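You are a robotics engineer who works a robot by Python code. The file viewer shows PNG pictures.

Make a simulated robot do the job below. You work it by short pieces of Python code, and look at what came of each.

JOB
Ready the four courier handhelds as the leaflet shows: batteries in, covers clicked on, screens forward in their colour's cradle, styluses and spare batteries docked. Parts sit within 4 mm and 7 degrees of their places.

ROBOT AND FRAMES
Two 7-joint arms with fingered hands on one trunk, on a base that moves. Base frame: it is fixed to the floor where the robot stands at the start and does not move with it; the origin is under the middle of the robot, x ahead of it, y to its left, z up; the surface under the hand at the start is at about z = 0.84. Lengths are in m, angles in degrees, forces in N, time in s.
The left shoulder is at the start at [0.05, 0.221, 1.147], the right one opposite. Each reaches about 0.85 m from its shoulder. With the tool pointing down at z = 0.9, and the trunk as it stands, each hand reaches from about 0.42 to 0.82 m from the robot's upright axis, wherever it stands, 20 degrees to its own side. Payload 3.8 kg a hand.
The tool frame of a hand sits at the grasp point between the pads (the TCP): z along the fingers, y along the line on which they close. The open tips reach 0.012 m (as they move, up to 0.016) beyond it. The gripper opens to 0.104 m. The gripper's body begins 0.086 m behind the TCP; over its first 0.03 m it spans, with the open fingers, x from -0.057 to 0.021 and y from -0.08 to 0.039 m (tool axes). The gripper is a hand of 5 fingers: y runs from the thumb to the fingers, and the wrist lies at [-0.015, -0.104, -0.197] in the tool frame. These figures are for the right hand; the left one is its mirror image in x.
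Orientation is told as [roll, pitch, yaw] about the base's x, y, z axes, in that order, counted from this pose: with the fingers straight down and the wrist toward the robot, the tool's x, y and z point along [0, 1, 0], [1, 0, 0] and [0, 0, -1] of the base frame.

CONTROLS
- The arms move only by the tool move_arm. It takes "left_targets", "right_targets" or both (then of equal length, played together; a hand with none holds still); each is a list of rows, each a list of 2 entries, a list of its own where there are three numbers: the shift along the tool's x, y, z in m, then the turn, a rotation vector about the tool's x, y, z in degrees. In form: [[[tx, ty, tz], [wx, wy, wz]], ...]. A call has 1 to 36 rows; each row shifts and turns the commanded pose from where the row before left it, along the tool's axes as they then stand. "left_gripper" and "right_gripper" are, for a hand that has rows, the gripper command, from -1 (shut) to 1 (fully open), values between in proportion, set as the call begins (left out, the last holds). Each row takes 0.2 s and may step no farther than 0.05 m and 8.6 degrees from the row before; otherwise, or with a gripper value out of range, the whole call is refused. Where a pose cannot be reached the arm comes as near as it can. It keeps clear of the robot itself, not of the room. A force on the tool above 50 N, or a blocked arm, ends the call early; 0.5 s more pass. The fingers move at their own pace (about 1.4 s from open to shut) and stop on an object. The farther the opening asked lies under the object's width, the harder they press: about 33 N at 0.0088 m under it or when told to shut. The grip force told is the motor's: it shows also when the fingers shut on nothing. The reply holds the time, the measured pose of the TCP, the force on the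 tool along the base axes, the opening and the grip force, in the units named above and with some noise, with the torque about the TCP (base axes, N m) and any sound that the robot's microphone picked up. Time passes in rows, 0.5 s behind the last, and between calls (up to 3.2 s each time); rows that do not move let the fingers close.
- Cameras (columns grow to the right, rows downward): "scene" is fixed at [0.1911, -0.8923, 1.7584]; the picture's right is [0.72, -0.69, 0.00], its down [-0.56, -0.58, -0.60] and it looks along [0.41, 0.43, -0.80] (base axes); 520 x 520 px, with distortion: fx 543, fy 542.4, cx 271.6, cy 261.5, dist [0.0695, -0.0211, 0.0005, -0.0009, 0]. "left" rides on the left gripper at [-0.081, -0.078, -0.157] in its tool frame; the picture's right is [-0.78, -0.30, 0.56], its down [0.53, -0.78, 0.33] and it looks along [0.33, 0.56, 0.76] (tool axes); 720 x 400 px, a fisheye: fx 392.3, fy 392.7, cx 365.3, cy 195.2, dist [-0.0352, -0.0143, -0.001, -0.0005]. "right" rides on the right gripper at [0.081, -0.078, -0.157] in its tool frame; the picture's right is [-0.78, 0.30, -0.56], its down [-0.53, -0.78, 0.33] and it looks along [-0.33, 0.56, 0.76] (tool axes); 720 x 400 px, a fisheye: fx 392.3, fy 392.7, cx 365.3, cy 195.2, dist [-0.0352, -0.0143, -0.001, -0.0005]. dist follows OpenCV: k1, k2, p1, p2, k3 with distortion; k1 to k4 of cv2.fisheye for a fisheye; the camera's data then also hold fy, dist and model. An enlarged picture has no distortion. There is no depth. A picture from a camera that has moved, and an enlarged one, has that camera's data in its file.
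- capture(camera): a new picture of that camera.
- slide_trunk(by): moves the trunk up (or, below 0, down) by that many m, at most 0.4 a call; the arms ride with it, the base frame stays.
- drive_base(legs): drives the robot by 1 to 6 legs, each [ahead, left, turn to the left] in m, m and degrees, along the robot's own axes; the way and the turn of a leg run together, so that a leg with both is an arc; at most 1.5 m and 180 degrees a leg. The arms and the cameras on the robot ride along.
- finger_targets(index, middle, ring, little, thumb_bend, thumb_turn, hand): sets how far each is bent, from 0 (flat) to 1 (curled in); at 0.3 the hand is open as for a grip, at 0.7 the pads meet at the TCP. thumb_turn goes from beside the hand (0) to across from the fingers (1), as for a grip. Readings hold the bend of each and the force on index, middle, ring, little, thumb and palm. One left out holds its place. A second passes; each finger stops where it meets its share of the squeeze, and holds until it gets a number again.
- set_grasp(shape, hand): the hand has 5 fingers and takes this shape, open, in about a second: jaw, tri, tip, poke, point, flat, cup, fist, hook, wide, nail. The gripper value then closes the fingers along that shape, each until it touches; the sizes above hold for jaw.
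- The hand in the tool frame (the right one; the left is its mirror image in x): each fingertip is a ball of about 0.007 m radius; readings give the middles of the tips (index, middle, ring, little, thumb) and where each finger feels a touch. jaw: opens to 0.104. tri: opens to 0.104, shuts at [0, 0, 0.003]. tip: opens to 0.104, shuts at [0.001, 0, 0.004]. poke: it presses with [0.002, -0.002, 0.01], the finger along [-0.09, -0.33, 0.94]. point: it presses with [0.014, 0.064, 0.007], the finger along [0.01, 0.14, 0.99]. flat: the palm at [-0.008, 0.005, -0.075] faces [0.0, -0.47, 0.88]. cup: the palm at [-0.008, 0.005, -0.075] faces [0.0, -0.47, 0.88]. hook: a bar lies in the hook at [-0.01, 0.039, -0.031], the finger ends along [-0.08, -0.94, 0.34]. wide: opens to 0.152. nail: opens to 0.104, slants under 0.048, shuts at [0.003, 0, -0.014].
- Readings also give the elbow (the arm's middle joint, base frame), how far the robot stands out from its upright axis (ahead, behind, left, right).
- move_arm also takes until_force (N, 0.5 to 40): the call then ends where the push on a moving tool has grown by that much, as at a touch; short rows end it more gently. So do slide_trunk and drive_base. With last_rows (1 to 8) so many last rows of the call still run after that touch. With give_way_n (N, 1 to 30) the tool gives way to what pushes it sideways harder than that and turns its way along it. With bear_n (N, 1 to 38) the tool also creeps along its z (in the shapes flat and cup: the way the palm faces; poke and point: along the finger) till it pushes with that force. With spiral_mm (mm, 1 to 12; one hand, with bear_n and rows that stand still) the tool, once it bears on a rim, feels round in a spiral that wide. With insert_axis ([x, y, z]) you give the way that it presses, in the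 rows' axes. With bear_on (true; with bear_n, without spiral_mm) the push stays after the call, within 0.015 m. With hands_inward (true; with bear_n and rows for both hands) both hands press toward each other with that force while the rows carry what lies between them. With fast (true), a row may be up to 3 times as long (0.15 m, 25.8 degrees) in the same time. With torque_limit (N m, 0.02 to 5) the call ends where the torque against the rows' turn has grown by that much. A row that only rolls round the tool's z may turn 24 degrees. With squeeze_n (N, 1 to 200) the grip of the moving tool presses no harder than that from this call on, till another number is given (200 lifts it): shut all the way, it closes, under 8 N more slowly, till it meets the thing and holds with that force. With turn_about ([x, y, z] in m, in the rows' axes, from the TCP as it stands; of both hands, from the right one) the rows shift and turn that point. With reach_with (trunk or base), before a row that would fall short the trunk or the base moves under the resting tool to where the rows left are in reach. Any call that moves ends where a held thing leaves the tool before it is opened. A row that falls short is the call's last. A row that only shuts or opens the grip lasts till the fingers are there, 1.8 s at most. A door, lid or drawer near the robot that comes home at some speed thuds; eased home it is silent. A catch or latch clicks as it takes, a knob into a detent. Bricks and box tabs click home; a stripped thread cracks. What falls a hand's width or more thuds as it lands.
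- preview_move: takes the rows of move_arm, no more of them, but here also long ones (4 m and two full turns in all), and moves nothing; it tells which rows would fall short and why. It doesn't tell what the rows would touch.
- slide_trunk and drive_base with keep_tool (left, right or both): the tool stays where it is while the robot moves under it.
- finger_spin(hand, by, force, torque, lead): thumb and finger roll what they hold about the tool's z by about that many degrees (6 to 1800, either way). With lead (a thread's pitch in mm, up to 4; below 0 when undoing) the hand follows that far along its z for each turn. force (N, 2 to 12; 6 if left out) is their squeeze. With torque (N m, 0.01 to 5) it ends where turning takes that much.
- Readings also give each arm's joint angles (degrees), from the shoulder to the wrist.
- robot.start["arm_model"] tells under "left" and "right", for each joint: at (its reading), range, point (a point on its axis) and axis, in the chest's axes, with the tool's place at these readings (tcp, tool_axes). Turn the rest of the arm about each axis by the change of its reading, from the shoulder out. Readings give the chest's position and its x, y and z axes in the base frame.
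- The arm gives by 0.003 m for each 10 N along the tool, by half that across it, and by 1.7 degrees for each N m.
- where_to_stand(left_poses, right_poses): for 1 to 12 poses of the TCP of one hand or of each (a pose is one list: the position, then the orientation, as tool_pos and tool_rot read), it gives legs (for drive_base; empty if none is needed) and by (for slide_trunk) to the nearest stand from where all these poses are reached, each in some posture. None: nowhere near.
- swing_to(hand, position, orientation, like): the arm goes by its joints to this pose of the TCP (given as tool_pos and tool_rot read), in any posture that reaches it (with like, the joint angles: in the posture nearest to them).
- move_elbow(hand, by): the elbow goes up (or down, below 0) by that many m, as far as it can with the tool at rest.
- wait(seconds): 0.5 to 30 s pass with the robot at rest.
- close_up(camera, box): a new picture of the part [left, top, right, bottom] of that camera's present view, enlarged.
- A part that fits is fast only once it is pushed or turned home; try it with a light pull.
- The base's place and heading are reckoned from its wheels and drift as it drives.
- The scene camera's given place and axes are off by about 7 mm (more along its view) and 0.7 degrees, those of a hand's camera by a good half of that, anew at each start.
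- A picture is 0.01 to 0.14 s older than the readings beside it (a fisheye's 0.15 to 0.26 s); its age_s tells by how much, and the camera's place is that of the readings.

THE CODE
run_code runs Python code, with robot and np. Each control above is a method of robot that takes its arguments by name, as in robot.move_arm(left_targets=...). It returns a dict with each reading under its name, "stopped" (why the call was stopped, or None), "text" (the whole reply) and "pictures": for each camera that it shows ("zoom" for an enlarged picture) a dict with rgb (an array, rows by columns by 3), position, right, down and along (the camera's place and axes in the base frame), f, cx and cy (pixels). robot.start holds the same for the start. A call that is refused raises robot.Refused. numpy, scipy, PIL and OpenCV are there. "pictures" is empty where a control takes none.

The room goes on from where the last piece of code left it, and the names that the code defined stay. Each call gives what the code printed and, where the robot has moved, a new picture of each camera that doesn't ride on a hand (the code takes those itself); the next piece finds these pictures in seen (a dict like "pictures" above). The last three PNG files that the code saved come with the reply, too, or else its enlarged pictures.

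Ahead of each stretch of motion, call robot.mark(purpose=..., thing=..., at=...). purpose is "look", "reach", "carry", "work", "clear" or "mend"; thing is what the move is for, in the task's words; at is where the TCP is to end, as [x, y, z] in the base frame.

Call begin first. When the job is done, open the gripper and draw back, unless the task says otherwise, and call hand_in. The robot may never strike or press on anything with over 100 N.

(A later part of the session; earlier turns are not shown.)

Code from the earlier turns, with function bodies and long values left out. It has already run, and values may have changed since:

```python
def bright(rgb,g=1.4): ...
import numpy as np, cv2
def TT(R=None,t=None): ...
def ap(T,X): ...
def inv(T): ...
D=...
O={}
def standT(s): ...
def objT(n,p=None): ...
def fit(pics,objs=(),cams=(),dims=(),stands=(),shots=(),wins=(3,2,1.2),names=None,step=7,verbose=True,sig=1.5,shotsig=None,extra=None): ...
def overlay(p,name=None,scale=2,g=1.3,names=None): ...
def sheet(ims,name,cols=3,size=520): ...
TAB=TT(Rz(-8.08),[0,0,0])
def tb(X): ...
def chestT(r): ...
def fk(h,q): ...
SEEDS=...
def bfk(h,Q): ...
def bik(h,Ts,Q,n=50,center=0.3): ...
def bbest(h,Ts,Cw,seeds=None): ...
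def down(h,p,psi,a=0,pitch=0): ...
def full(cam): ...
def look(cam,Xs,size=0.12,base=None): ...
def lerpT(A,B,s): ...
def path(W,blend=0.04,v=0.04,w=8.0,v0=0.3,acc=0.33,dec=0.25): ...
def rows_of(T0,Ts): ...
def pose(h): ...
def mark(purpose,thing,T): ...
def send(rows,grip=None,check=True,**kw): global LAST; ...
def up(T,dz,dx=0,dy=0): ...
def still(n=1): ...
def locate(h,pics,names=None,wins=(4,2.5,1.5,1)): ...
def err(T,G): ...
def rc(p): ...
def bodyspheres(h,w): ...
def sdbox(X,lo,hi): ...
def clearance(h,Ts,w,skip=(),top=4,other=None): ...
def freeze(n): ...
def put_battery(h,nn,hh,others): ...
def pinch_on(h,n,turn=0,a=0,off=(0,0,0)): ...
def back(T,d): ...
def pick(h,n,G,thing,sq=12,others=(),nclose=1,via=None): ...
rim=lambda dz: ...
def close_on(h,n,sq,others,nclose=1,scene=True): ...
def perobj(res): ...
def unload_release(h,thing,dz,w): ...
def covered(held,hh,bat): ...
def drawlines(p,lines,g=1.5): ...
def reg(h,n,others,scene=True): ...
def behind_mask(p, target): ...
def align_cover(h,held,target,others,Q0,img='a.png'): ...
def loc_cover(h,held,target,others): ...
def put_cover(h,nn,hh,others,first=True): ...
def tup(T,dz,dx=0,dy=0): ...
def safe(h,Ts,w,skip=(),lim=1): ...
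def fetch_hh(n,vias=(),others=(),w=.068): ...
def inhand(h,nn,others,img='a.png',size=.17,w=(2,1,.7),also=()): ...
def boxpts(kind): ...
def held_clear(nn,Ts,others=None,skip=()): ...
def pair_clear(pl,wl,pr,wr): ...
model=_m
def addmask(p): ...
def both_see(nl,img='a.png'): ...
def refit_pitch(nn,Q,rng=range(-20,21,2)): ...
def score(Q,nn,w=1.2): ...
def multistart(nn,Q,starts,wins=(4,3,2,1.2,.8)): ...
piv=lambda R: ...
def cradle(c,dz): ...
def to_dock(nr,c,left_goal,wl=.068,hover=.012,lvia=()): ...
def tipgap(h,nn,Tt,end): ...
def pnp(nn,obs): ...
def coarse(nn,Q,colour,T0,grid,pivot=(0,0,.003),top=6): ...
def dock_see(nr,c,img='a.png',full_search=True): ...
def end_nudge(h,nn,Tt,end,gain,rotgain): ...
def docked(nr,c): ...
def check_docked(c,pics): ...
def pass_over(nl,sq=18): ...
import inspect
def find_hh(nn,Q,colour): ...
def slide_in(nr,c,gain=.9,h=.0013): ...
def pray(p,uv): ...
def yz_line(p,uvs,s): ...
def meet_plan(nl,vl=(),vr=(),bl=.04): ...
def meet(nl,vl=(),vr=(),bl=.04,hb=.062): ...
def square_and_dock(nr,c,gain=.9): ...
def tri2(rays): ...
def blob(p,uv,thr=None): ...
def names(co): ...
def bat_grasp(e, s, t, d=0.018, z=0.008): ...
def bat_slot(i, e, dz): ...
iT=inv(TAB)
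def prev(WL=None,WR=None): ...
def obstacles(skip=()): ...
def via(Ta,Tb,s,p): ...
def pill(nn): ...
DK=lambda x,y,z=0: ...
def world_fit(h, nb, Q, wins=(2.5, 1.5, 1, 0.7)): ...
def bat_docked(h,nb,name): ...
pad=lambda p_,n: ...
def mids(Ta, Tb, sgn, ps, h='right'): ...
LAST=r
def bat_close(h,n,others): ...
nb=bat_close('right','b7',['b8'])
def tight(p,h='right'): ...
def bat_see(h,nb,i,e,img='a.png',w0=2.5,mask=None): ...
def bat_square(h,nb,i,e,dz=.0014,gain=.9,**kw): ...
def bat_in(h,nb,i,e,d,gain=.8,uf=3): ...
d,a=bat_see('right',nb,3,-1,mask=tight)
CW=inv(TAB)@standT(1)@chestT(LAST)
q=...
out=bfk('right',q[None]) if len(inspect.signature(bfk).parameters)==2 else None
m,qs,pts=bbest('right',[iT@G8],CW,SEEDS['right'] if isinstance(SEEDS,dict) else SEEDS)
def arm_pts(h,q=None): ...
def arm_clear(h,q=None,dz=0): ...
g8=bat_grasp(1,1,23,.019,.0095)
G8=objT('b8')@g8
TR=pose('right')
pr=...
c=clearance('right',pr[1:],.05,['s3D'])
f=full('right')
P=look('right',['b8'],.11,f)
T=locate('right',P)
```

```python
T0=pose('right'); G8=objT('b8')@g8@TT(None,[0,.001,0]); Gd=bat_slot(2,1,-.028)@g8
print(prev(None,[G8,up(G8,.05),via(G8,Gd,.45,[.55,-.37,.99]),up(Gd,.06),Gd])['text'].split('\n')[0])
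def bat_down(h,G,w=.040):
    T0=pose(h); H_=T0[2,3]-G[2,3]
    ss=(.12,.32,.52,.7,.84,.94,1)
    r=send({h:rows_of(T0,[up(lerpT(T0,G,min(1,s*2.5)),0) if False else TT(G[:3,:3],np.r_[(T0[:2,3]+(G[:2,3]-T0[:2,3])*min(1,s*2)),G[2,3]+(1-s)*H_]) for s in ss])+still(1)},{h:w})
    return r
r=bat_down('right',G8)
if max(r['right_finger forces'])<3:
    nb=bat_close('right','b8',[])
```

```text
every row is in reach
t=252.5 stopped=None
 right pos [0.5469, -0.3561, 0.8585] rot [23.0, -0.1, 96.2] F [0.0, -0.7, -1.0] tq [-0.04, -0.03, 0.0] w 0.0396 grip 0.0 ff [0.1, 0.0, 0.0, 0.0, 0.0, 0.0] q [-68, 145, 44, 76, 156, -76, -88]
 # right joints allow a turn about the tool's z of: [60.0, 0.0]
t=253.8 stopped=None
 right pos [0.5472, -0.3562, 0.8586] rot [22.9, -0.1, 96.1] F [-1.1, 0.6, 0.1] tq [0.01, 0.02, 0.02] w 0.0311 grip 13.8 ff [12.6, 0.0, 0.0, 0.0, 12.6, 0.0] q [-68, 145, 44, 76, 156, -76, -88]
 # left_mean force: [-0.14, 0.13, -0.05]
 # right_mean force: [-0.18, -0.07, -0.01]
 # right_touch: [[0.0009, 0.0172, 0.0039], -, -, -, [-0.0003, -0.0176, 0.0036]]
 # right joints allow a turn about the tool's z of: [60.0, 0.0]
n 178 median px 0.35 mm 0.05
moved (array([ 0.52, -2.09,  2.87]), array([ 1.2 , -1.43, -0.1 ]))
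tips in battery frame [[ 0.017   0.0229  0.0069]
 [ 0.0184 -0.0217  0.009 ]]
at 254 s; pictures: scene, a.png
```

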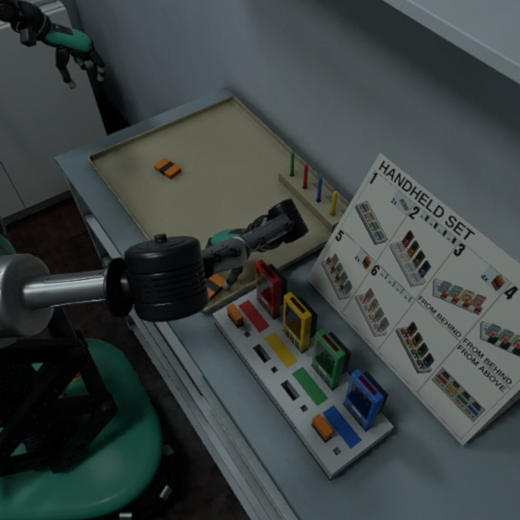

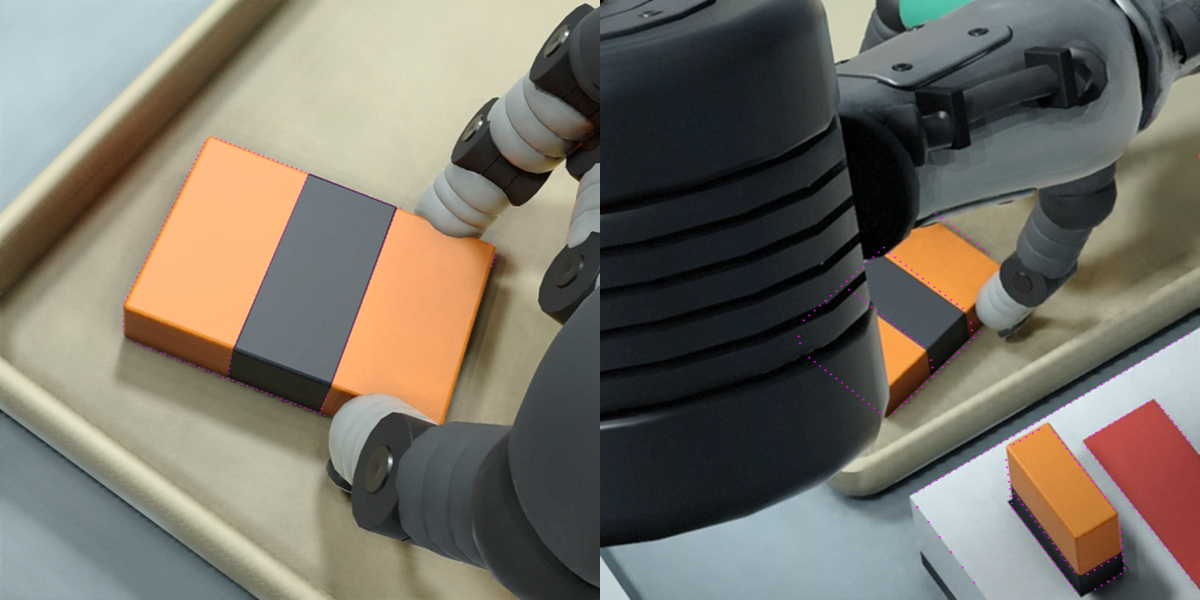

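```python
TR=pose('right'); Gh=bat_slot(2,1,.007)@inv(O[nb]['T']); print((iT@Gh)[:3].round(3))
pr=path([TR,up(TR,.05),via(TR,Gh,.3,[.555,-.30,.975]),via(TR,Gh,.8,[.545,-.45,.98]),up(Gh,.03),Gh],blend=[.025,.05,.05,.025],w=7.5)
c1=clearance('right',pr[3:],.036); c2=held_clear(nb,pr[3:],('left',[pose('left')]*len(pr[3:]),.05)); print(len(pr),c1,c2)
assert min(c1.values())>8 and min(c2.values())>5
mark('carry','spare battery into the dock',up(Gh,-.035))
r=send({'right':rows_of(TR,pr)+still(2)})
d,a=bat_see('right',nb,2,1)
```

```text
[[-0.414  0.018  0.91   0.557]
 [ 0.007  1.    -0.017 -0.56 ]
 [-0.91  -0.001 -0.414  0.935]]
17 {'redD': 38.3, 's3D': 40.7, 'dock': 45.5, 'greenD': 51.1} {'dock': 7.0, 's0D': 29.6, 'top': 43.1, 'greenD': 50.2}
t=257.8 stopped=None
 right pos [0.4759, -0.6299, 0.9339] rot [-65.4, 0.3, 81.1] F [-0.1, 0.2, -1.0] tq [0.02, 0.01, 0.01] w 0.0298 grip 13.8 ff [12.9, 0.0, 0.1, 0.0, 12.8, 0.0] q [-19, 40, 49, 105, 112, -74, -139]
 # left_mean force: [0.09, 0.01, 0.07]
 # right_mean force: [-0.31, 0.63, -0.76]
 # right_touch: [[0.0003, 0.0178, 0.0033], -, -, -, [0.002, -0.0186, 0.0029]]
 # right joints allow a turn about the tool's z of: [170.0, -120.0]
n 1522 median px 0.61 mm 0.15
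shot [0.79 0.79 0.65] [ 0.117 -0.129 -0.101] vis-read [-0.4   0.29  1.38]
{('right', 'b8h'): (175, 0.05)}
slip (array([ 2.04, -1.07, -0.58]), array([6.11, 1.98, 3.14]))
end off mm [-1.49  1.58  5.94] tilt deg [ 0.02  2.02 -6.85]
{('scene', 'b8h'): (53, 0.07), ('right', 'b8h'): (171, 0.05)}
end off mm [0.53 2.27 5.85] tilt deg [ 0.09  1.92 -2.22]
at 258 s; pictures: scene, a.png
```

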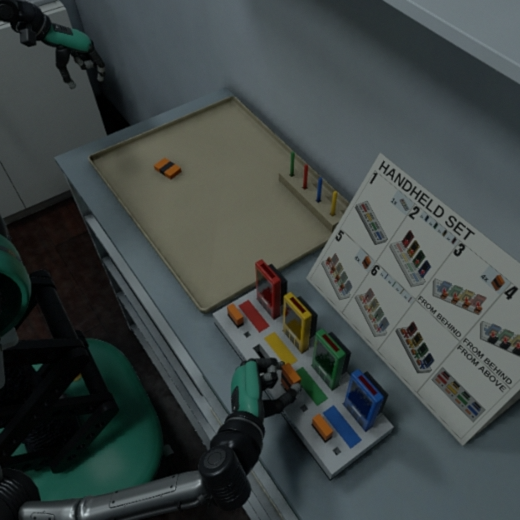

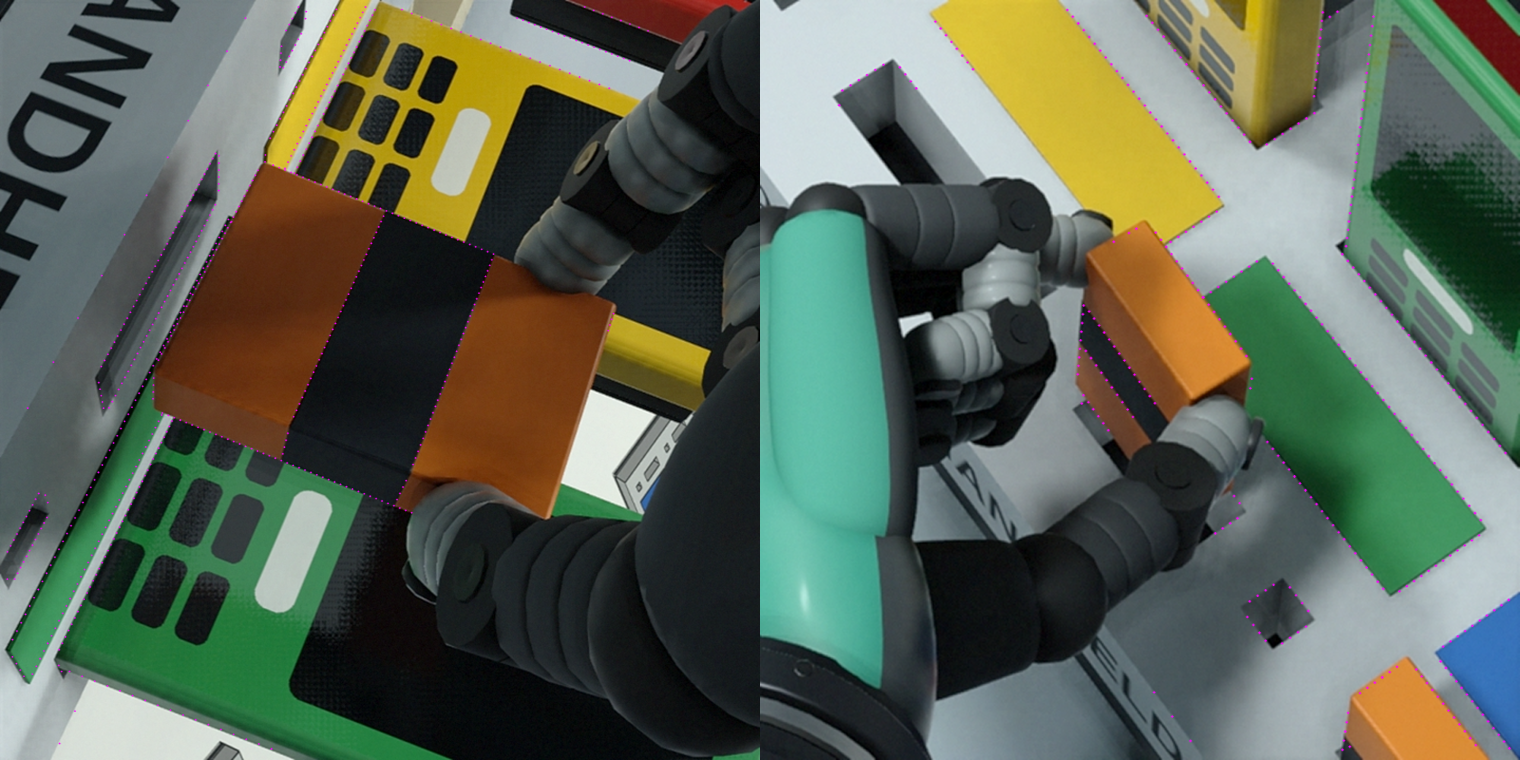

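```python
def bat_see(h,nb,i,e,img='a.png',w0=2.5,mask=None):
    y=(1.5-i)*D['dp']+D['bsy']; fl=full(h)
    Pl=look(h,[DK(-.04,y),DK(0,y+.08,.02),DK(0,y-.06,.02)],.14,fl)
    for p in Pl: p['skip']=[n for n in p['objs'] if n!='dock' and (not n.endswith('D') or n[0]=='s')]
    locate(h,Pl,wins=(6,4,2.5,1.5,1))
    Ql=look(h,[nb],.1,fl); T1=O[nb]['T'].copy()
    if mask: Ql=[mask(p) for p in Ql]
    end=np.array([-e*D['bL']/2,0,D['bH']/2]); Q=look('scene',[nb],.08)
    for ws in((w0,2,1.5,1,.7),(1.2,.8,.6)):
        res=fit(Q+Ql,objs=[nb],names=[nb],wins=ws,verbose=False); perobj(res); d2,a2=tipgap(h,nb,bat_slot(i,e,0),end)
    print('slip',err(O[nb]['T'],T1))
    if img: sheet([overlay(p,g=1.6) for p in Ql+Q],img,2,860)
    return d2,a2
d,a=bat_see('right',nb,2,1,w0=1.5)
```

```text
n 1339 median px 0.41 mm 0.10
shot [ 1.48 -0.32  0.58] [-0.065 -0.249 -0.154] vis-read [-0.78  0.73  1.5 ]
{('scene', 'b8h'): (53, 0.06), ('right', 'b8h'): (171, 0.08)}
end off mm [0.5  2.72 5.95] tilt deg [-0.03  1.95 -2.34]
{('scene', 'b8h'): (53, 0.06), ('right', 'b8h'): (171, 0.08)}
end off mm [0.48 2.72 5.93] tilt deg [-0.04  1.97 -2.38]
slip (array([-0.13,  0.19,  0.4 ]), array([-0.02,  0.04, -0.07]))
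at 258 s; pictures: a.png
```

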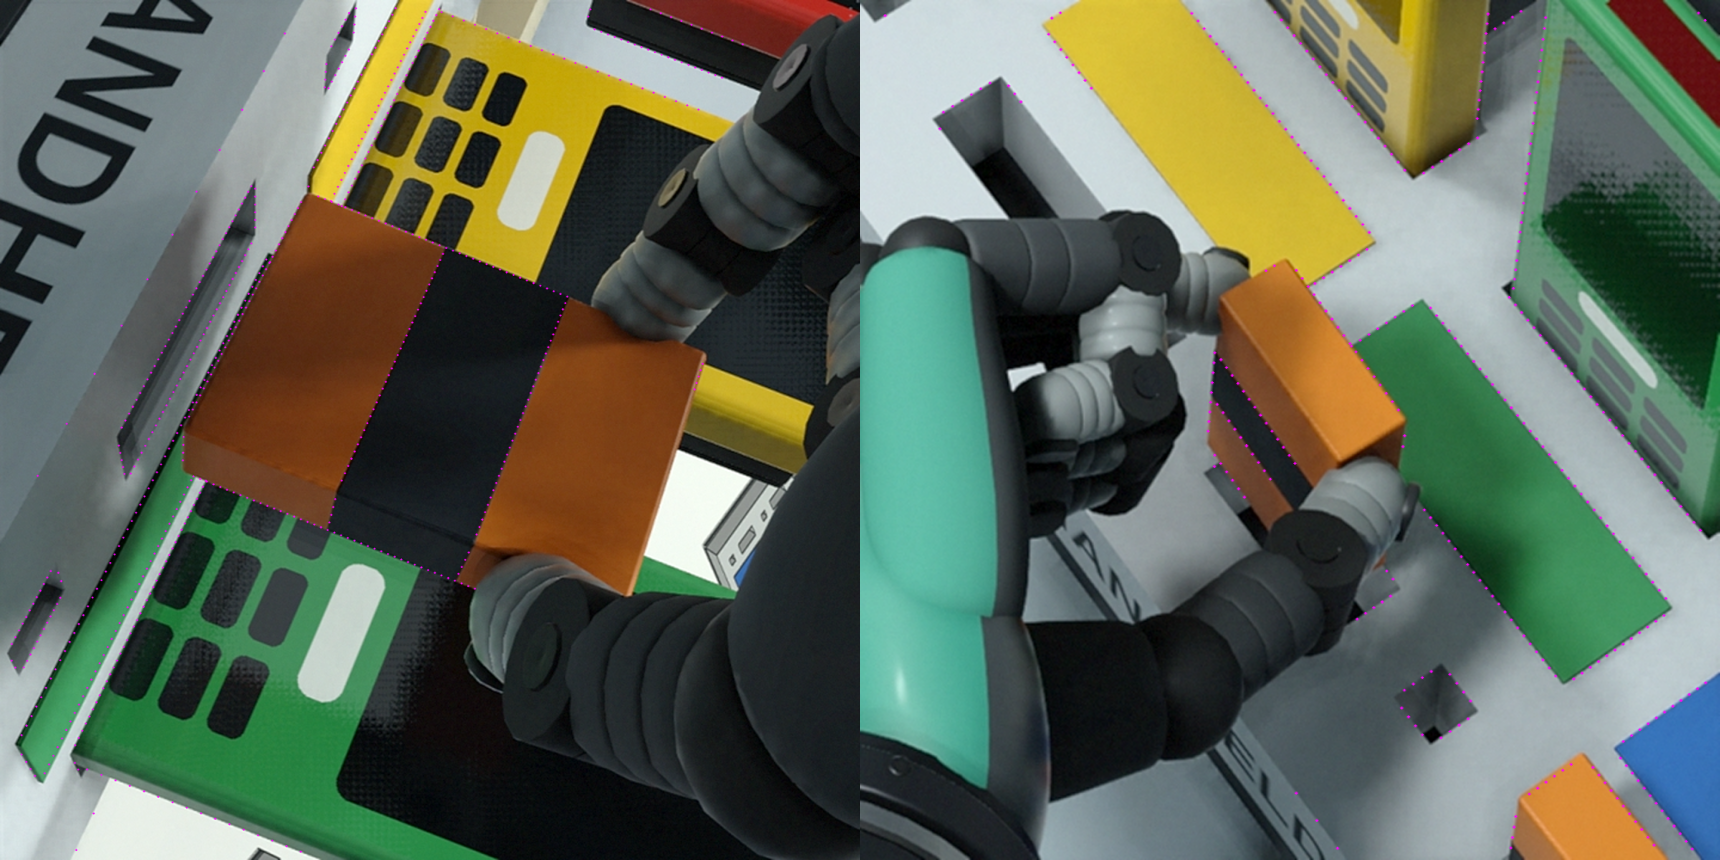

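```python
d,a=bat_square('right',nb,2,1,gain=.88,w0=1.5)
if max(abs(d[0]),abs(d[1]))<.9 and abs(a[2])<1.1:
    r=bat_in('right',nb,2,1,d,gain=.9); d,a=bat_see('right',nb,2,1,w0=1.5)
```

```text
t=258.9 stopped=None
 right pos [0.4741, -0.6333, 0.9298] rot [-67.2, 0.3, 82.6] F [-0.1, 0.1, -0.9] tq [-0.03, 0.0, -0.03] w 0.0299 grip 14.2 ff [12.8, 0.0, 0.0, 0.0, 12.7, 0.0] q [-18, 39, 48, 103, 114, -76, -143]
 # left_mean force: [0.67, 0.41, -0.05]
 # right_mean force: [-0.02, 0.05, -0.52]
 # right_touch: [[0.0007, 0.0175, 0.004], -, -, -, [0.0022, -0.0186, 0.0031]]
 # right joints allow a turn about the tool's z of: [170.0, -100.0]
n 903 median px 0.36 mm 0.09
shot [ 0.71 -1.55  0.37] [-0.044 -0.096 -0.112] vis-read [-0.76  1.62  1.04]
{('scene', 'b8h'): (55, 0.07), ('right', 'b8h'): (175, 0.07)}
end off mm [0.27 0.13 1.58] tilt deg [ 0.12  0.28 -0.29]
{('scene', 'b8h'): (55, 0.06), ('right', 'b8h'): (175, 0.07)}
end off mm [0.28 0.13 1.58] tilt deg [ 0.12  0.28 -0.28]
slip (array([ 0.02, -0.08, -0.26]), array([-0.28, -0.08, -0.08]))
t=261.9 stopped=stopped in row 12 (right hand): the force on the tool changed by as much as was asked; the commanded pose now lies on the row's line, as far along as the tool got
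 right pos [0.4722, -0.6341, 0.9006] rot [-67.1, 0.3, 82.7] F [-0.7, 0.5, 1.8] tq [0.0, -0.03, 0.0] w 0.0300 grip 13.7 ff [13.0, 0.1, 0.0, 0.0, 13.2, 0.0] q [-18, 38, 46, 100, 113, -75, -148]
 # right_touch: [[-0.0001, 0.0182, 0.0037], -, -, -, [0.0005, -0.0181, 0.0027]]
 # right joints allow a turn about the tool's z of: [180.0, -130.0]
 # stopped in row 12 (right hand): the force on the tool changed by as much as was asked; the commanded pose now lies on the row's line, as far along as the tool got
went [-0.0008 -0.0026 -0.0302]
n 221 median px 0.26 mm 0.08
shot [ 1.1  -0.83 -0.48] [-0.065  0.021 -0.334] vis-read [ 0.84  1.91 -0.55]
{('scene', 'b8h'): (32, 0.02), ('right', 'b8h'): (54, 0.05)}
end off mm [  1.06  -0.77 -27.93] tilt deg [-0.35 -0.63 -0.05]
{('scene', 'b8h'): (32, 0.02), ('right', 'b8h'): (54, 0.05)}
end off mm [  1.08  -0.74 -27.92] tilt deg [-0.29 -0.65 -0.02]
slip (array([-1.41, -0.1 , -0.08]), array([-0.12, -0.62, -0.47]))
at 262 s; pictures: scene, a.png
```

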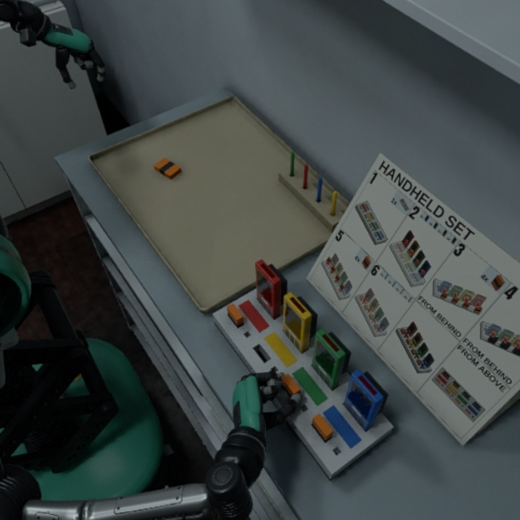

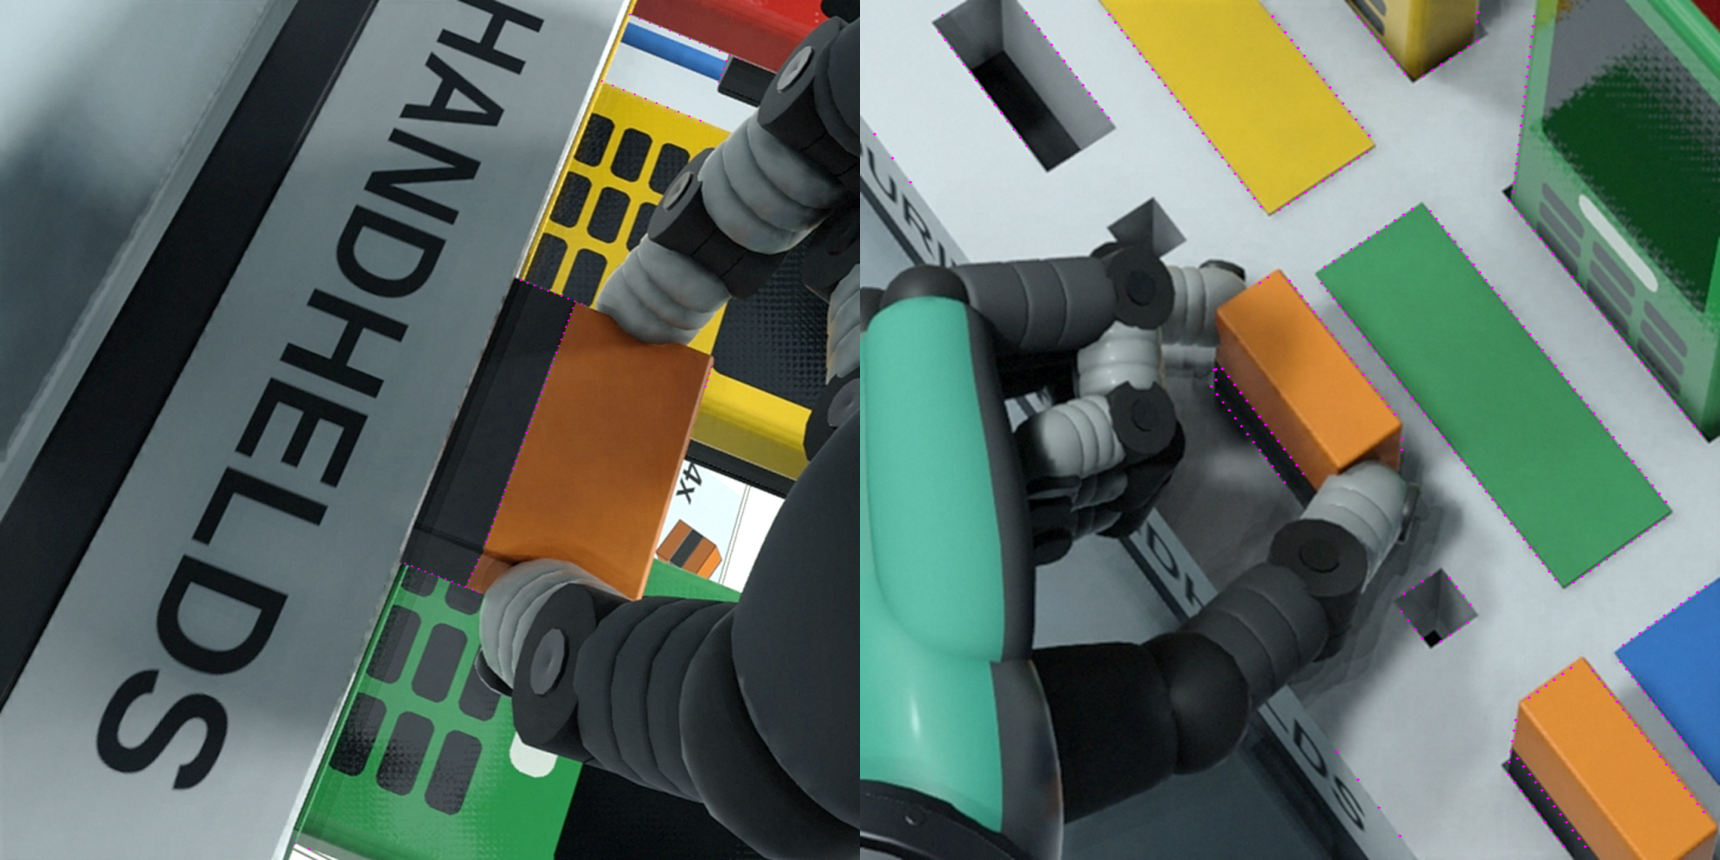

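```python
bat_docked('right',nb,'s2D')
g3=bat_grasp(-1,-1,26,.019,.0095); G3=objT('b3')@g3; Gd=bat_slot(1,-1,-.028)@g3; TR=pose('right')
W_=[tup(TR,.045,-.012,0),via(TR,G3,.2,[.56,-.40,.975]),via(TR,G3,.7,[.63,-.14,.96]),up(G3,.07),up(G3,.04)]
Wb=[G3,up(G3,.05),via(G3,Gd,.3,[.63,-.14,.96]),via(G3,Gd,.8,[.56,-.36,.98]),up(Gd,.06),Gd]
tx=prev(None,W_+Wb)['text'].split('\n')[0]; print(tx)
pr=[TR]+path([TR]+W_,blend=[.02,.06,.08,.025],w=7.8)
c=clearance('right',pr[1:],.05,['s2D'],other=('left',pose('left'),.05)); print(len(pr),c,clearance('right',pr[4:],.05))
assert min(c.values())>5 and 'every row' in tx
mark('reach','spare battery',G3)
r=send({'right':rows_of(TR,pr)+still(2)},{'right':.048})
f=full('right'); P=look('right',['b3'],.11,f); T=locate('right',P); print(err(T,G3))
sheet([overlay(p,g=1.5) for p in P[:1]+look('scene',['b3'],.14)+look('scene',['s2D'],.12)],'a.png',3,600)
```

```text
every row is in reach
22 {'dock': 21.8, 's3D': 23.5, 'b3': 30.9, 'redD': 41.1} {'b3': 30.9, 'redD': 41.1, 'top': 42.1, 's2D': 42.5}
t=267.8 stopped=None
 right pos [0.6716, -0.0403, 0.8976] rot [26.0, 0.1, 7.2] F [-0.3, 0.5, -0.7] tq [0.0, -0.01, -0.05] w 0.0479 grip 0.1 ff [0.0, 0.1, 0.0, 0.0, 0.0, 0.0] q [53, 7, -52, 95, 33, -72, 51]
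 # left_mean force: [0.2, -0.19, 0.28]
 # right_mean force: [0.25, 0.4, 0.12]
 # right joints allow a turn about the tool's z of: [110.0, -120.0]
n 167 median px 0.37 mm 0.06
shot [ 0.41 -0.04  0.1 ] [ 0.015  0.057 -0.018] vis-read [ 1.35  0.55 -1.  ]
(array([-0.06,  0.41, 39.6 ]), array([-0.02,  0.05,  0.24]))
at 268 s; pictures: scene, a.png
```

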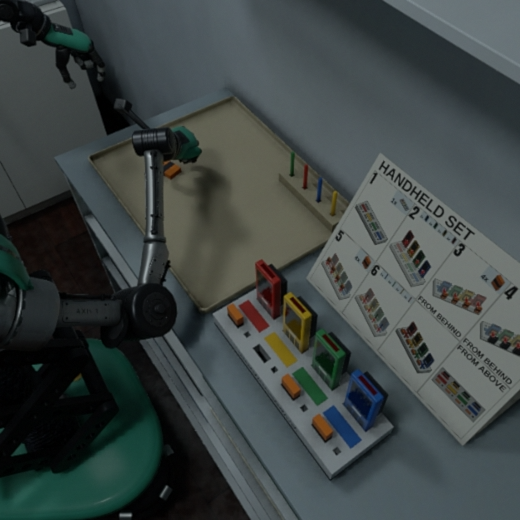

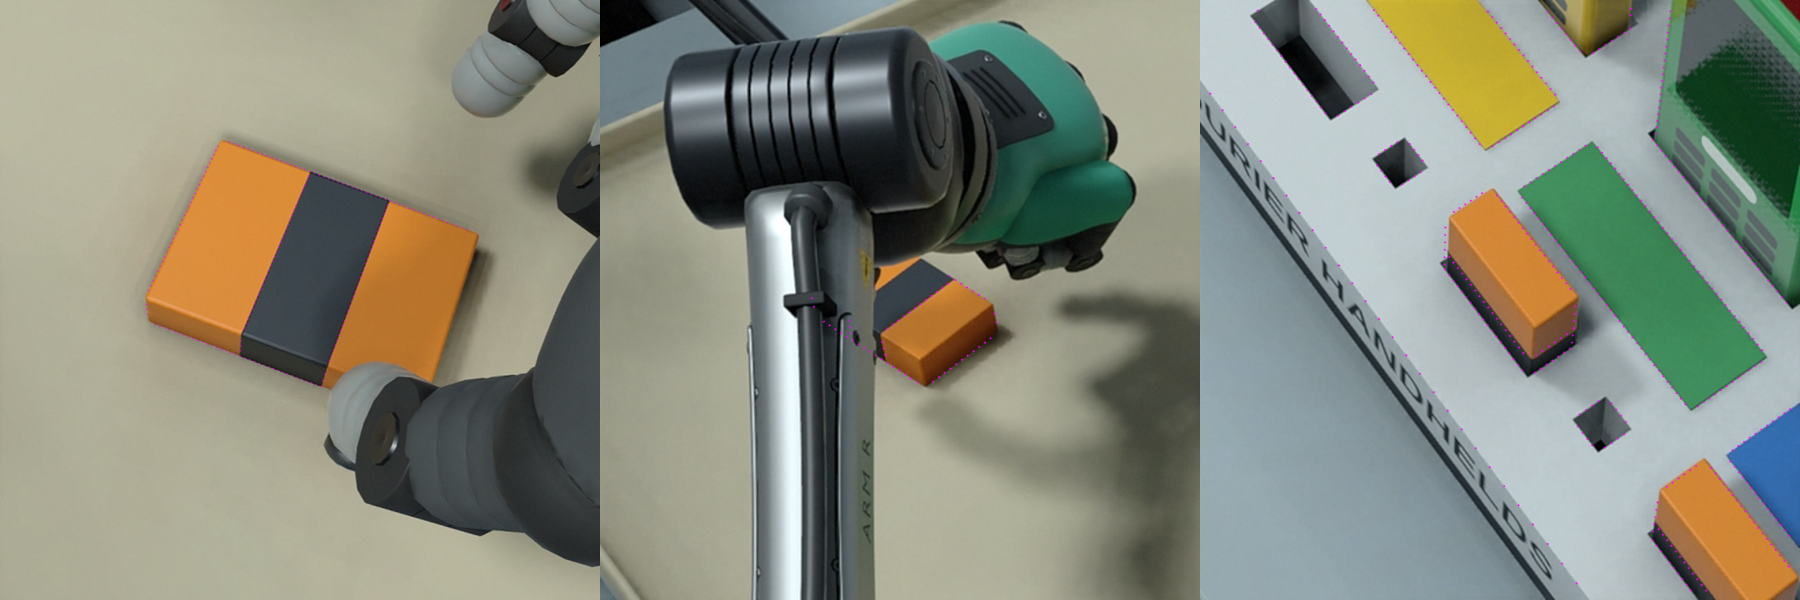

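```python
G3=objT('b3')@g3@TT(None,[0,.0008,0])
r=bat_down('right',G3,.042)
assert max(r['right_finger forces'])<3
nb=bat_close('right','b3',[])
assert LAST['right_finger forces'][4]>5 and .026<LAST['right_width']<.034
TR=pose('right'); Gh=bat_slot(1,-1,.007)@inv(O[nb]['T']); print((iT@Gh)[:3].round(3))
pr=path([TR,up(TR,.05),via(TR,Gh,.3,[.63,-.14,.96]),via(TR,Gh,.8,[.55,-.35,.985]),up(Gh,.035),Gh],blend=[.025,.07,.05,.025],w=7.5)
c1=clearance('right',pr[3:],.036); c2=held_clear(nb,pr[3:],('left',[pose('left')]*len(pr[3:]),.05)); print(len(pr),c1,c2)
assert min(c1.values())>8 and min(c2.values())>5
mark('carry','spare battery into the dock',up(Gh,-.035))
r=send({'right':rows_of(TR,pr)+still(2)})
d,a=bat_see('right',nb,1,-1,w0=3)
```

```text
t=269.6 stopped=None
 right pos [0.6716, -0.0416, 0.8583] rot [26.0, 0.1, 6.6] F [-0.7, 0.3, -0.2] tq [-0.03, 0.01, 0.0] w 0.0410 grip 0.1 ff [0.0, 0.0, 0.1, 0.0, 0.1, 0.0] q [50, 8, -54, 93, 31, -67, 51]
 # right joints allow a turn about the tool's z of: [80.0, -110.0]
t=270.5 stopped=None
 right pos [0.6717, -0.0416, 0.8583] rot [26.0, 0.1, 6.6] F [0.3, -0.6, 0.8] tq [-0.02, 0.0, 0.03] w 0.0310 grip 13.7 ff [11.1, 0.0, 0.0, 0.0, 11.2, 0.0] q [50, 8, -54, 93, 31, -67, 51]
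 # left_mean force: [-0.24, 0.15, 0.22]
 # right_mean force: [-0.12, -0.27, 0.02]
 # right_touch: [[0.0016, 0.0184, 0.0041], -, -, -, [-0.0007, -0.0175, 0.0036]]
 # right joints allow a turn about the tool's z of: [80.0, -110.0]
n 177 median px 0.36 mm 0.05
moved (array([-2.96, -1.1 ,  1.75]), array([-0.55,  0.22, -0.26]))
tips in battery frame [[-0.0184 -0.0239  0.0087]
 [-0.0208  0.0205  0.0098]]
[[-0.447 -0.001  0.895  0.556]
 [-0.     1.     0.001 -0.473]
 [-0.895  0.    -0.447  0.936]]
20 {'s0D': 40.0, 's2D': 42.0, 'dock': 46.8, 'yellowD': 52.6} {'dock': 7.0, 's0D': 20.3, 'top': 43.1, 's2D': 50.3}
Traceback (most recent call last):
  File "code158", line 11, in <module>
    r=send({'right':rows_of(TR,pr)+still(2)})
RuntimeError: right hand would fall short: row 12, 13, 14 (row 12: joint 4 at its end (1 is at the shoulder); short by 0.009 m and 2.0 degrees; another posture of the arm reaches the last pose; with reach_with the robot looks for a place from which the rows are in reach)
right fingertips at the last pose, as now bent (base frame): [[0.494, -0.525, 0.932], [0.446, -0.544, 0.964], [0.446, -0.548, 0.983], [0.446, -0.549, 0.995], [0.487, -0.569, 0.933]]
at 271 s; pictures: scene, a.png
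```

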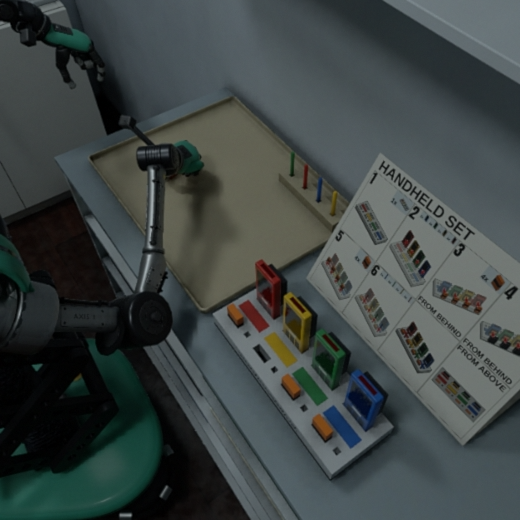

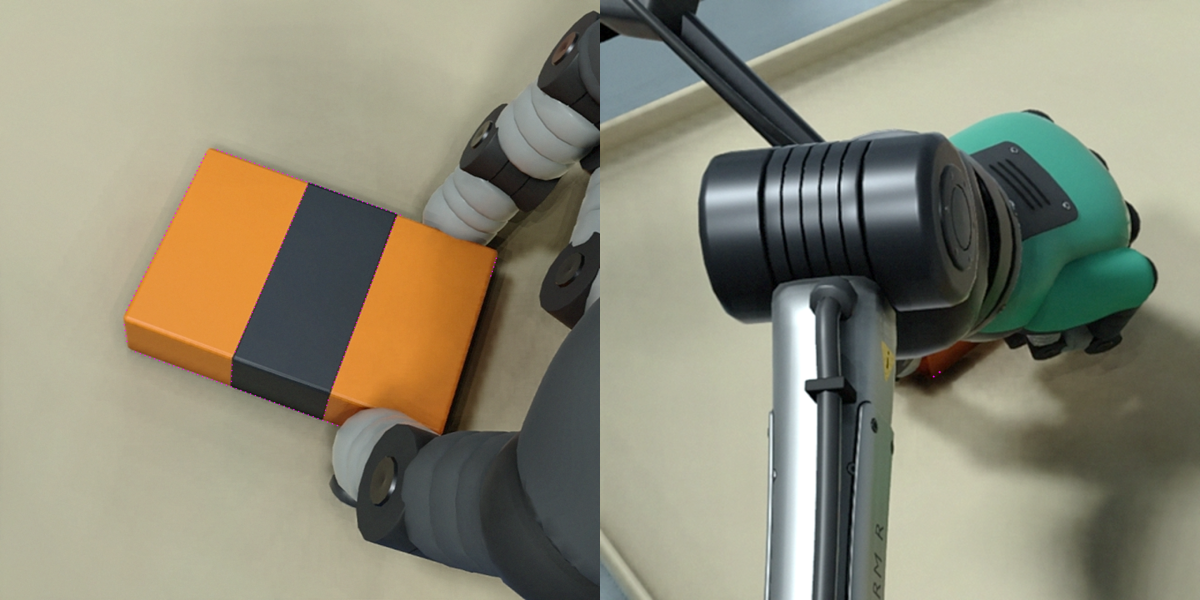

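```python
for s1,p1,s2,p2 in((.25,[.64,-.15,.96],.62,[.57,-.36,.98]),(.2,[.65,-.15,.96],.5,[.57,-.37,.98]),(.3,[.66,-.15,.96],.7,[.58,-.36,.975])):
    pr=path([TR,up(TR,.05),via(TR,Gh,s1,p1),via(TR,Gh,s2,p2),up(Gh,.035),Gh],blend=[.025,.07,.05,.025],w=7.5)
    c1=clearance('right',pr[3:],.036); c2=held_clear(nb,pr[3:],('left',[pose('left')]*len(pr[3:]),.05)); tx=robot.preview_move(right_targets=rows_of(TR,pr+[up(Gh,-.035)]))['text'].split('\n')[0]; print(len(pr),c1,c2,tx)
    if min(c1.values())>8 and min(c2.values())>5 and 'every row' in tx: break
else: raise RuntimeError('none')
r=send({'right':rows_of(TR,pr)+still(2)})
d,a=bat_see('right',nb,1,-1,w0=3)
```

```text
21 {'redD': 34.9, 's0D': 40.0, 's2D': 42.0, 'dock': 46.8} {'dock': 7.0, 's0D': 16.0, 'redD': 31.4, 'top': 43.1} every row is in reach
t=275.4 stopped=None
 right pos [0.4884, -0.5459, 0.9333] rot [-63.3, -0.4, 82.3] F [0.4, -0.2, -0.7] tq [-0.02, 0.03, -0.03] w 0.0307 grip 14.6 ff [13.3, 0.0, 0.0, 0.0, 13.3, 0.1] q [116, 121, -121, 121, 142, -41, -151]
 # left_mean force: [0.0, -0.14, 0.16]
 # right_mean force: [0.34, 0.27, -1.04]
 # right_touch: [[0.0005, 0.0181, 0.0038], -, -, -, [0.0001, -0.0179, 0.0034]]
 # right joints allow a turn about the tool's z of: [60.0, -120.0]
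n 906 median px 0.30 mm 0.07
shot [ 0.96 -1.17  0.58] [-0.027 -0.146 -0.139] vis-read [-0.47  1.27  1.32]
{('scene', 'b3h'): (46, 0.12), ('right', 'b3h'): (176, 0.06)}
end off mm [3.39 1.79 5.62] tilt deg [-0.21 -0.4  -1.47]
{('scene', 'b3h'): (46, 0.13), ('right', 'b3h'): (177, 0.05)}
end off mm [3.37 1.78 5.62] tilt deg [-0.22 -0.39 -1.51]
slip (array([-0.8 ,  0.5 ,  0.59]), array([ 1.43, -0.61,  0.39]))
at 275 s; pictures: scene, a.png
```

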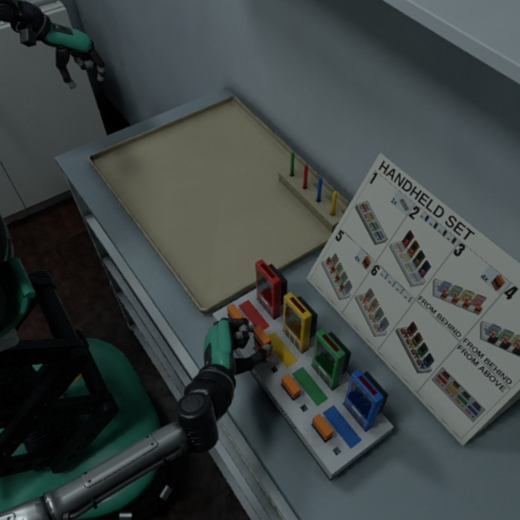

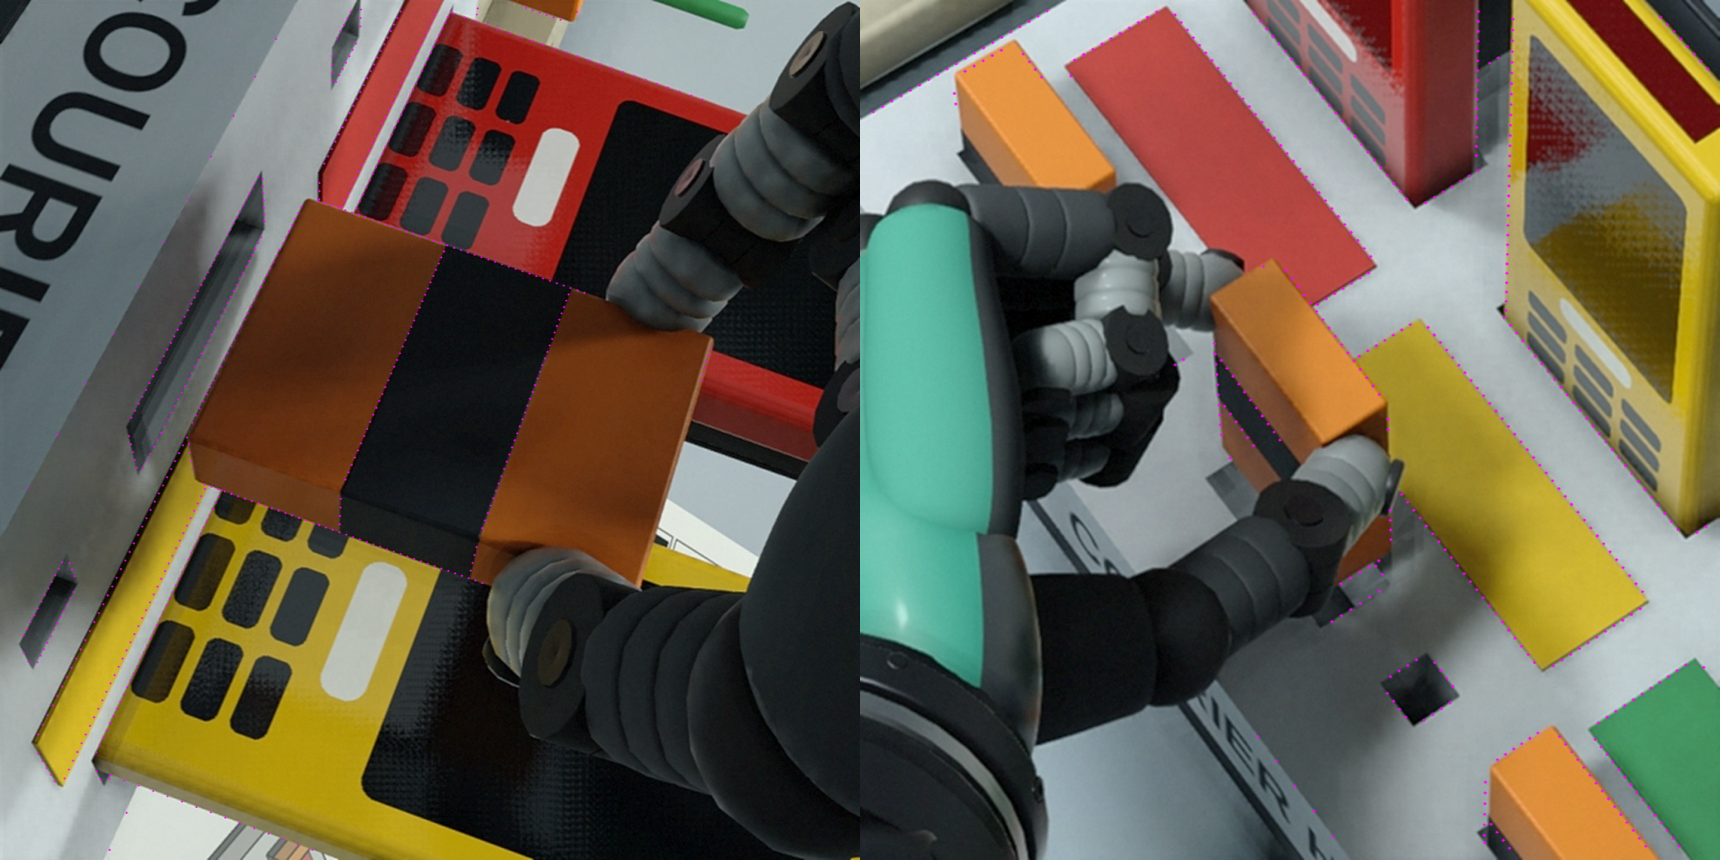

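```python
d,a=bat_square('right',nb,1,-1,gain=.9,w0=1.5)
if max(abs(d[0]),abs(d[1]))<.9 and abs(a[2])<1.1:
    r=bat_in('right',nb,1,-1,d,gain=.9); d,a=bat_see('right',nb,1,-1,w0=1.5)
```

```text
t=276.4 stopped=None
 right pos [0.4857, -0.5467, 0.9294] rot [-63.2, -0.2, 83.3] F [-0.3, 0.4, -1.3] tq [-0.02, 0.01, 0.0] w 0.0307 grip 13.9 ff [13.3, 0.0, 0.0, 0.0, 13.4, 0.0] q [116, 122, -121, 120, 142, -42, -153]
 # left_mean force: [0.0, -0.35, 0.14]
 # right_mean force: [-0.2, -0.07, -0.51]
 # right_touch: [[-0.0001, 0.0181, 0.0038], -, -, -, [-0.0002, -0.0183, 0.0032]]
 # right joints allow a turn about the tool's z of: [60.0, -120.0]
n 826 median px 0.29 mm 0.07
shot [ 2.58 -0.44  0.76] [ 0.045 -0.217 -0.057] vis-read [-0.44  0.97  1.5 ]
{('scene', 'b3h'): (47, 0.22), ('right', 'b3h'): (179, 0.04)}
end off mm [0.33 0.15 2.06] tilt deg [-0.09 -0.9   0.21]
{('scene', 'b3h'): (45, 0.2), ('right', 'b3h'): (179, 0.04)}
end off mm [0.31 0.15 2.06] tilt deg [-0.08 -0.88  0.17]
slip (array([ 0.13, -0.26, -0.81]), array([-0.58, -0.64, -0.16]))
t=279.2 stopped=stopped in row 12 (right hand): the force on the tool changed by as much as was asked; the commanded pose now lies on the row's line, as far along as the tool got
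 right pos [0.4835, -0.5481, 0.9002] rot [-63.3, -0.3, 83.2] F [0.0, 0.0, 2.0] tq [0.05, -0.01, -0.02] w 0.0307 grip 14.4 ff [13.3, 0.0, 0.0, 0.0, 13.6, 0.0] q [121, 122, -129, 118, 142, -42, -157]
 # right_touch: [[-0.0008, 0.0179, 0.0039], -, -, -, [-0.0015, -0.0177, 0.0029]]
 # right joints allow a turn about the tool's z of: [60.0, -130.0]
 # stopped in row 12 (right hand): the force on the tool changed by as much as was asked; the commanded pose now lies on the row's line, as far along as the tool got
went [-0.0014 -0.0026 -0.0307]
n 136 median px 0.41 mm 0.12
shot [ 0.11 -0.08  0.71] [-0.05  -0.027 -0.222] vis-read [ 1.03  2.4  -0.54]
{('scene', 'b3h'): (28, 0.02), ('right', 'b3h'): (59, 0.06)}
end off mm [  0.84   0.52 -28.74] tilt deg [-0.22 -0.79  0.62]
{('scene', 'b3h'): (28, 0.02), ('right', 'b3h'): (59, 0.06)}
end off mm [  0.86   0.52 -28.74] tilt deg [-0.22 -0.81  0.63]
slip (array([-0.88,  0.54,  0.92]), array([-0.34,  0.37, -0.34]))
at 279 s; pictures: scene, a.png
```

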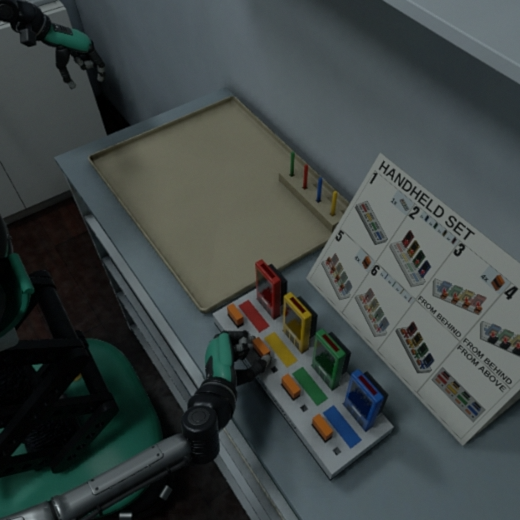

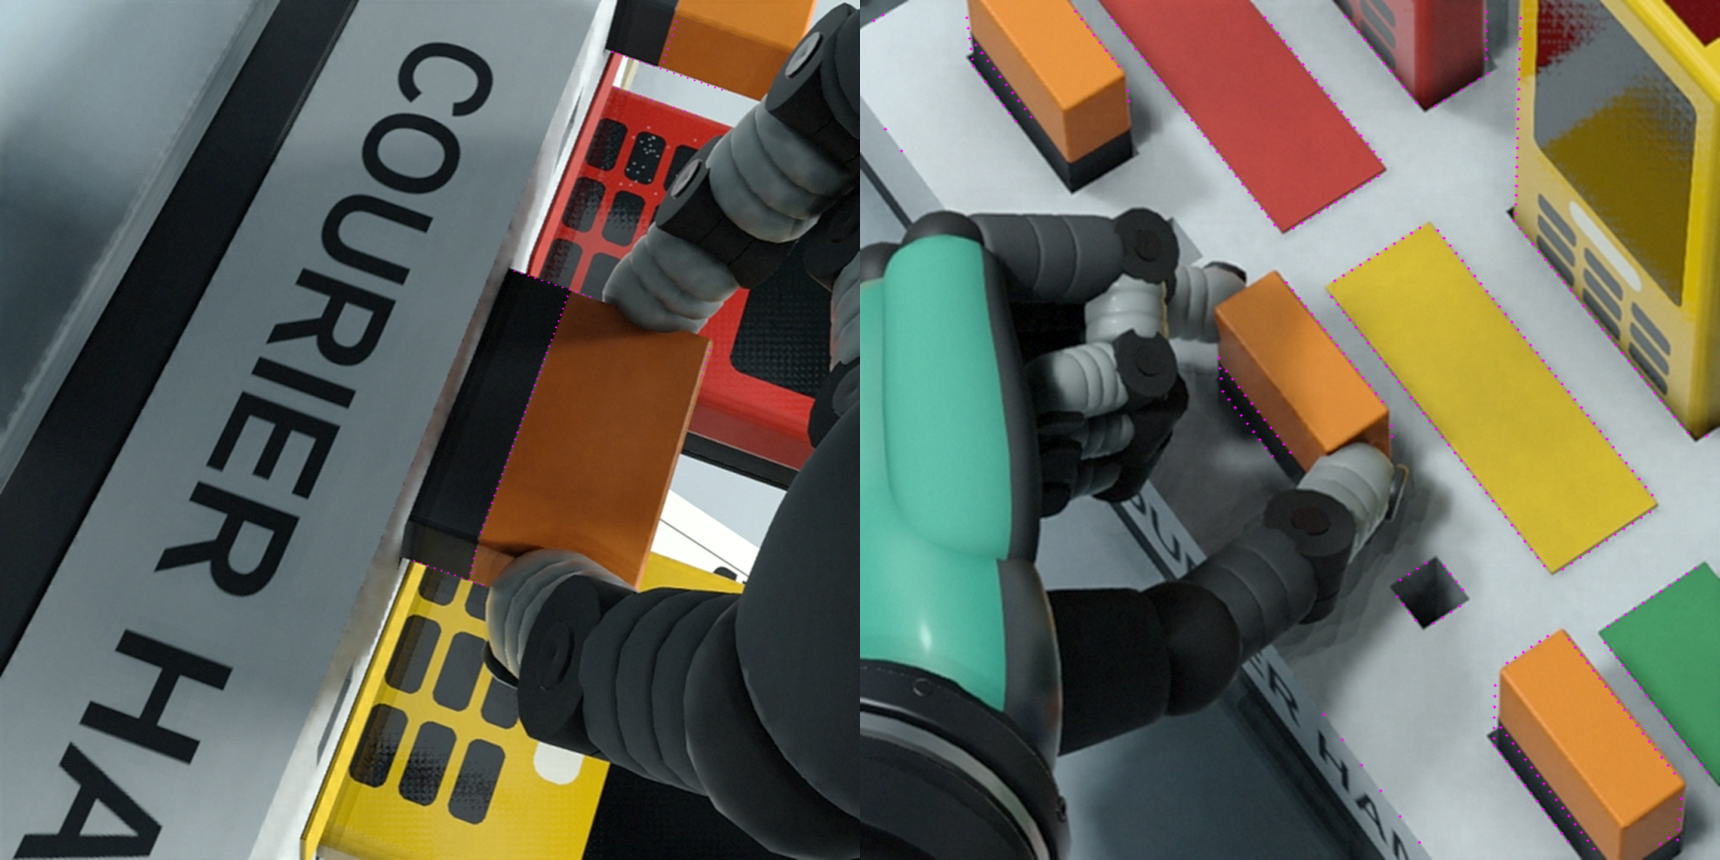

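```python
print((iT@objT('rack')).round(4))
ims=[]
p=look('scene',[ap(TAB,[.885,-.207,.9])],.17)[0]; ims.append(overlay(p,g=1.7))
for box in([335,240,425,330],[400,300,500,400],[405,355,505,445]):
    z_=robot.close_up(camera='scene',box=box)['pictures']['zoom']; ims.append(bright(z_['rgb'],1.5))
sheet(ims,'a.png',2,760)
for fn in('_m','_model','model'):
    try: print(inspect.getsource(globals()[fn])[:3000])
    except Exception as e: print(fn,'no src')
m_=model('sty',D) if len(inspect.signature(model).parameters)>1 else model('sty'); print(m_)
```

```text
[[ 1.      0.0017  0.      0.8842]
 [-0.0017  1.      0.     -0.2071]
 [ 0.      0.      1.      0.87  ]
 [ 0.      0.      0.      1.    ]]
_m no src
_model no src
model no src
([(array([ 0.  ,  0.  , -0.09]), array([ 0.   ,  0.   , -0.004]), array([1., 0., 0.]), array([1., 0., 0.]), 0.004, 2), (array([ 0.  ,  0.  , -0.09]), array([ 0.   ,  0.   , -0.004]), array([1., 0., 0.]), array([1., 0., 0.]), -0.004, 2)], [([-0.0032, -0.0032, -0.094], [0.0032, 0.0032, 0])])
at 279 s; pictures: a.png
```

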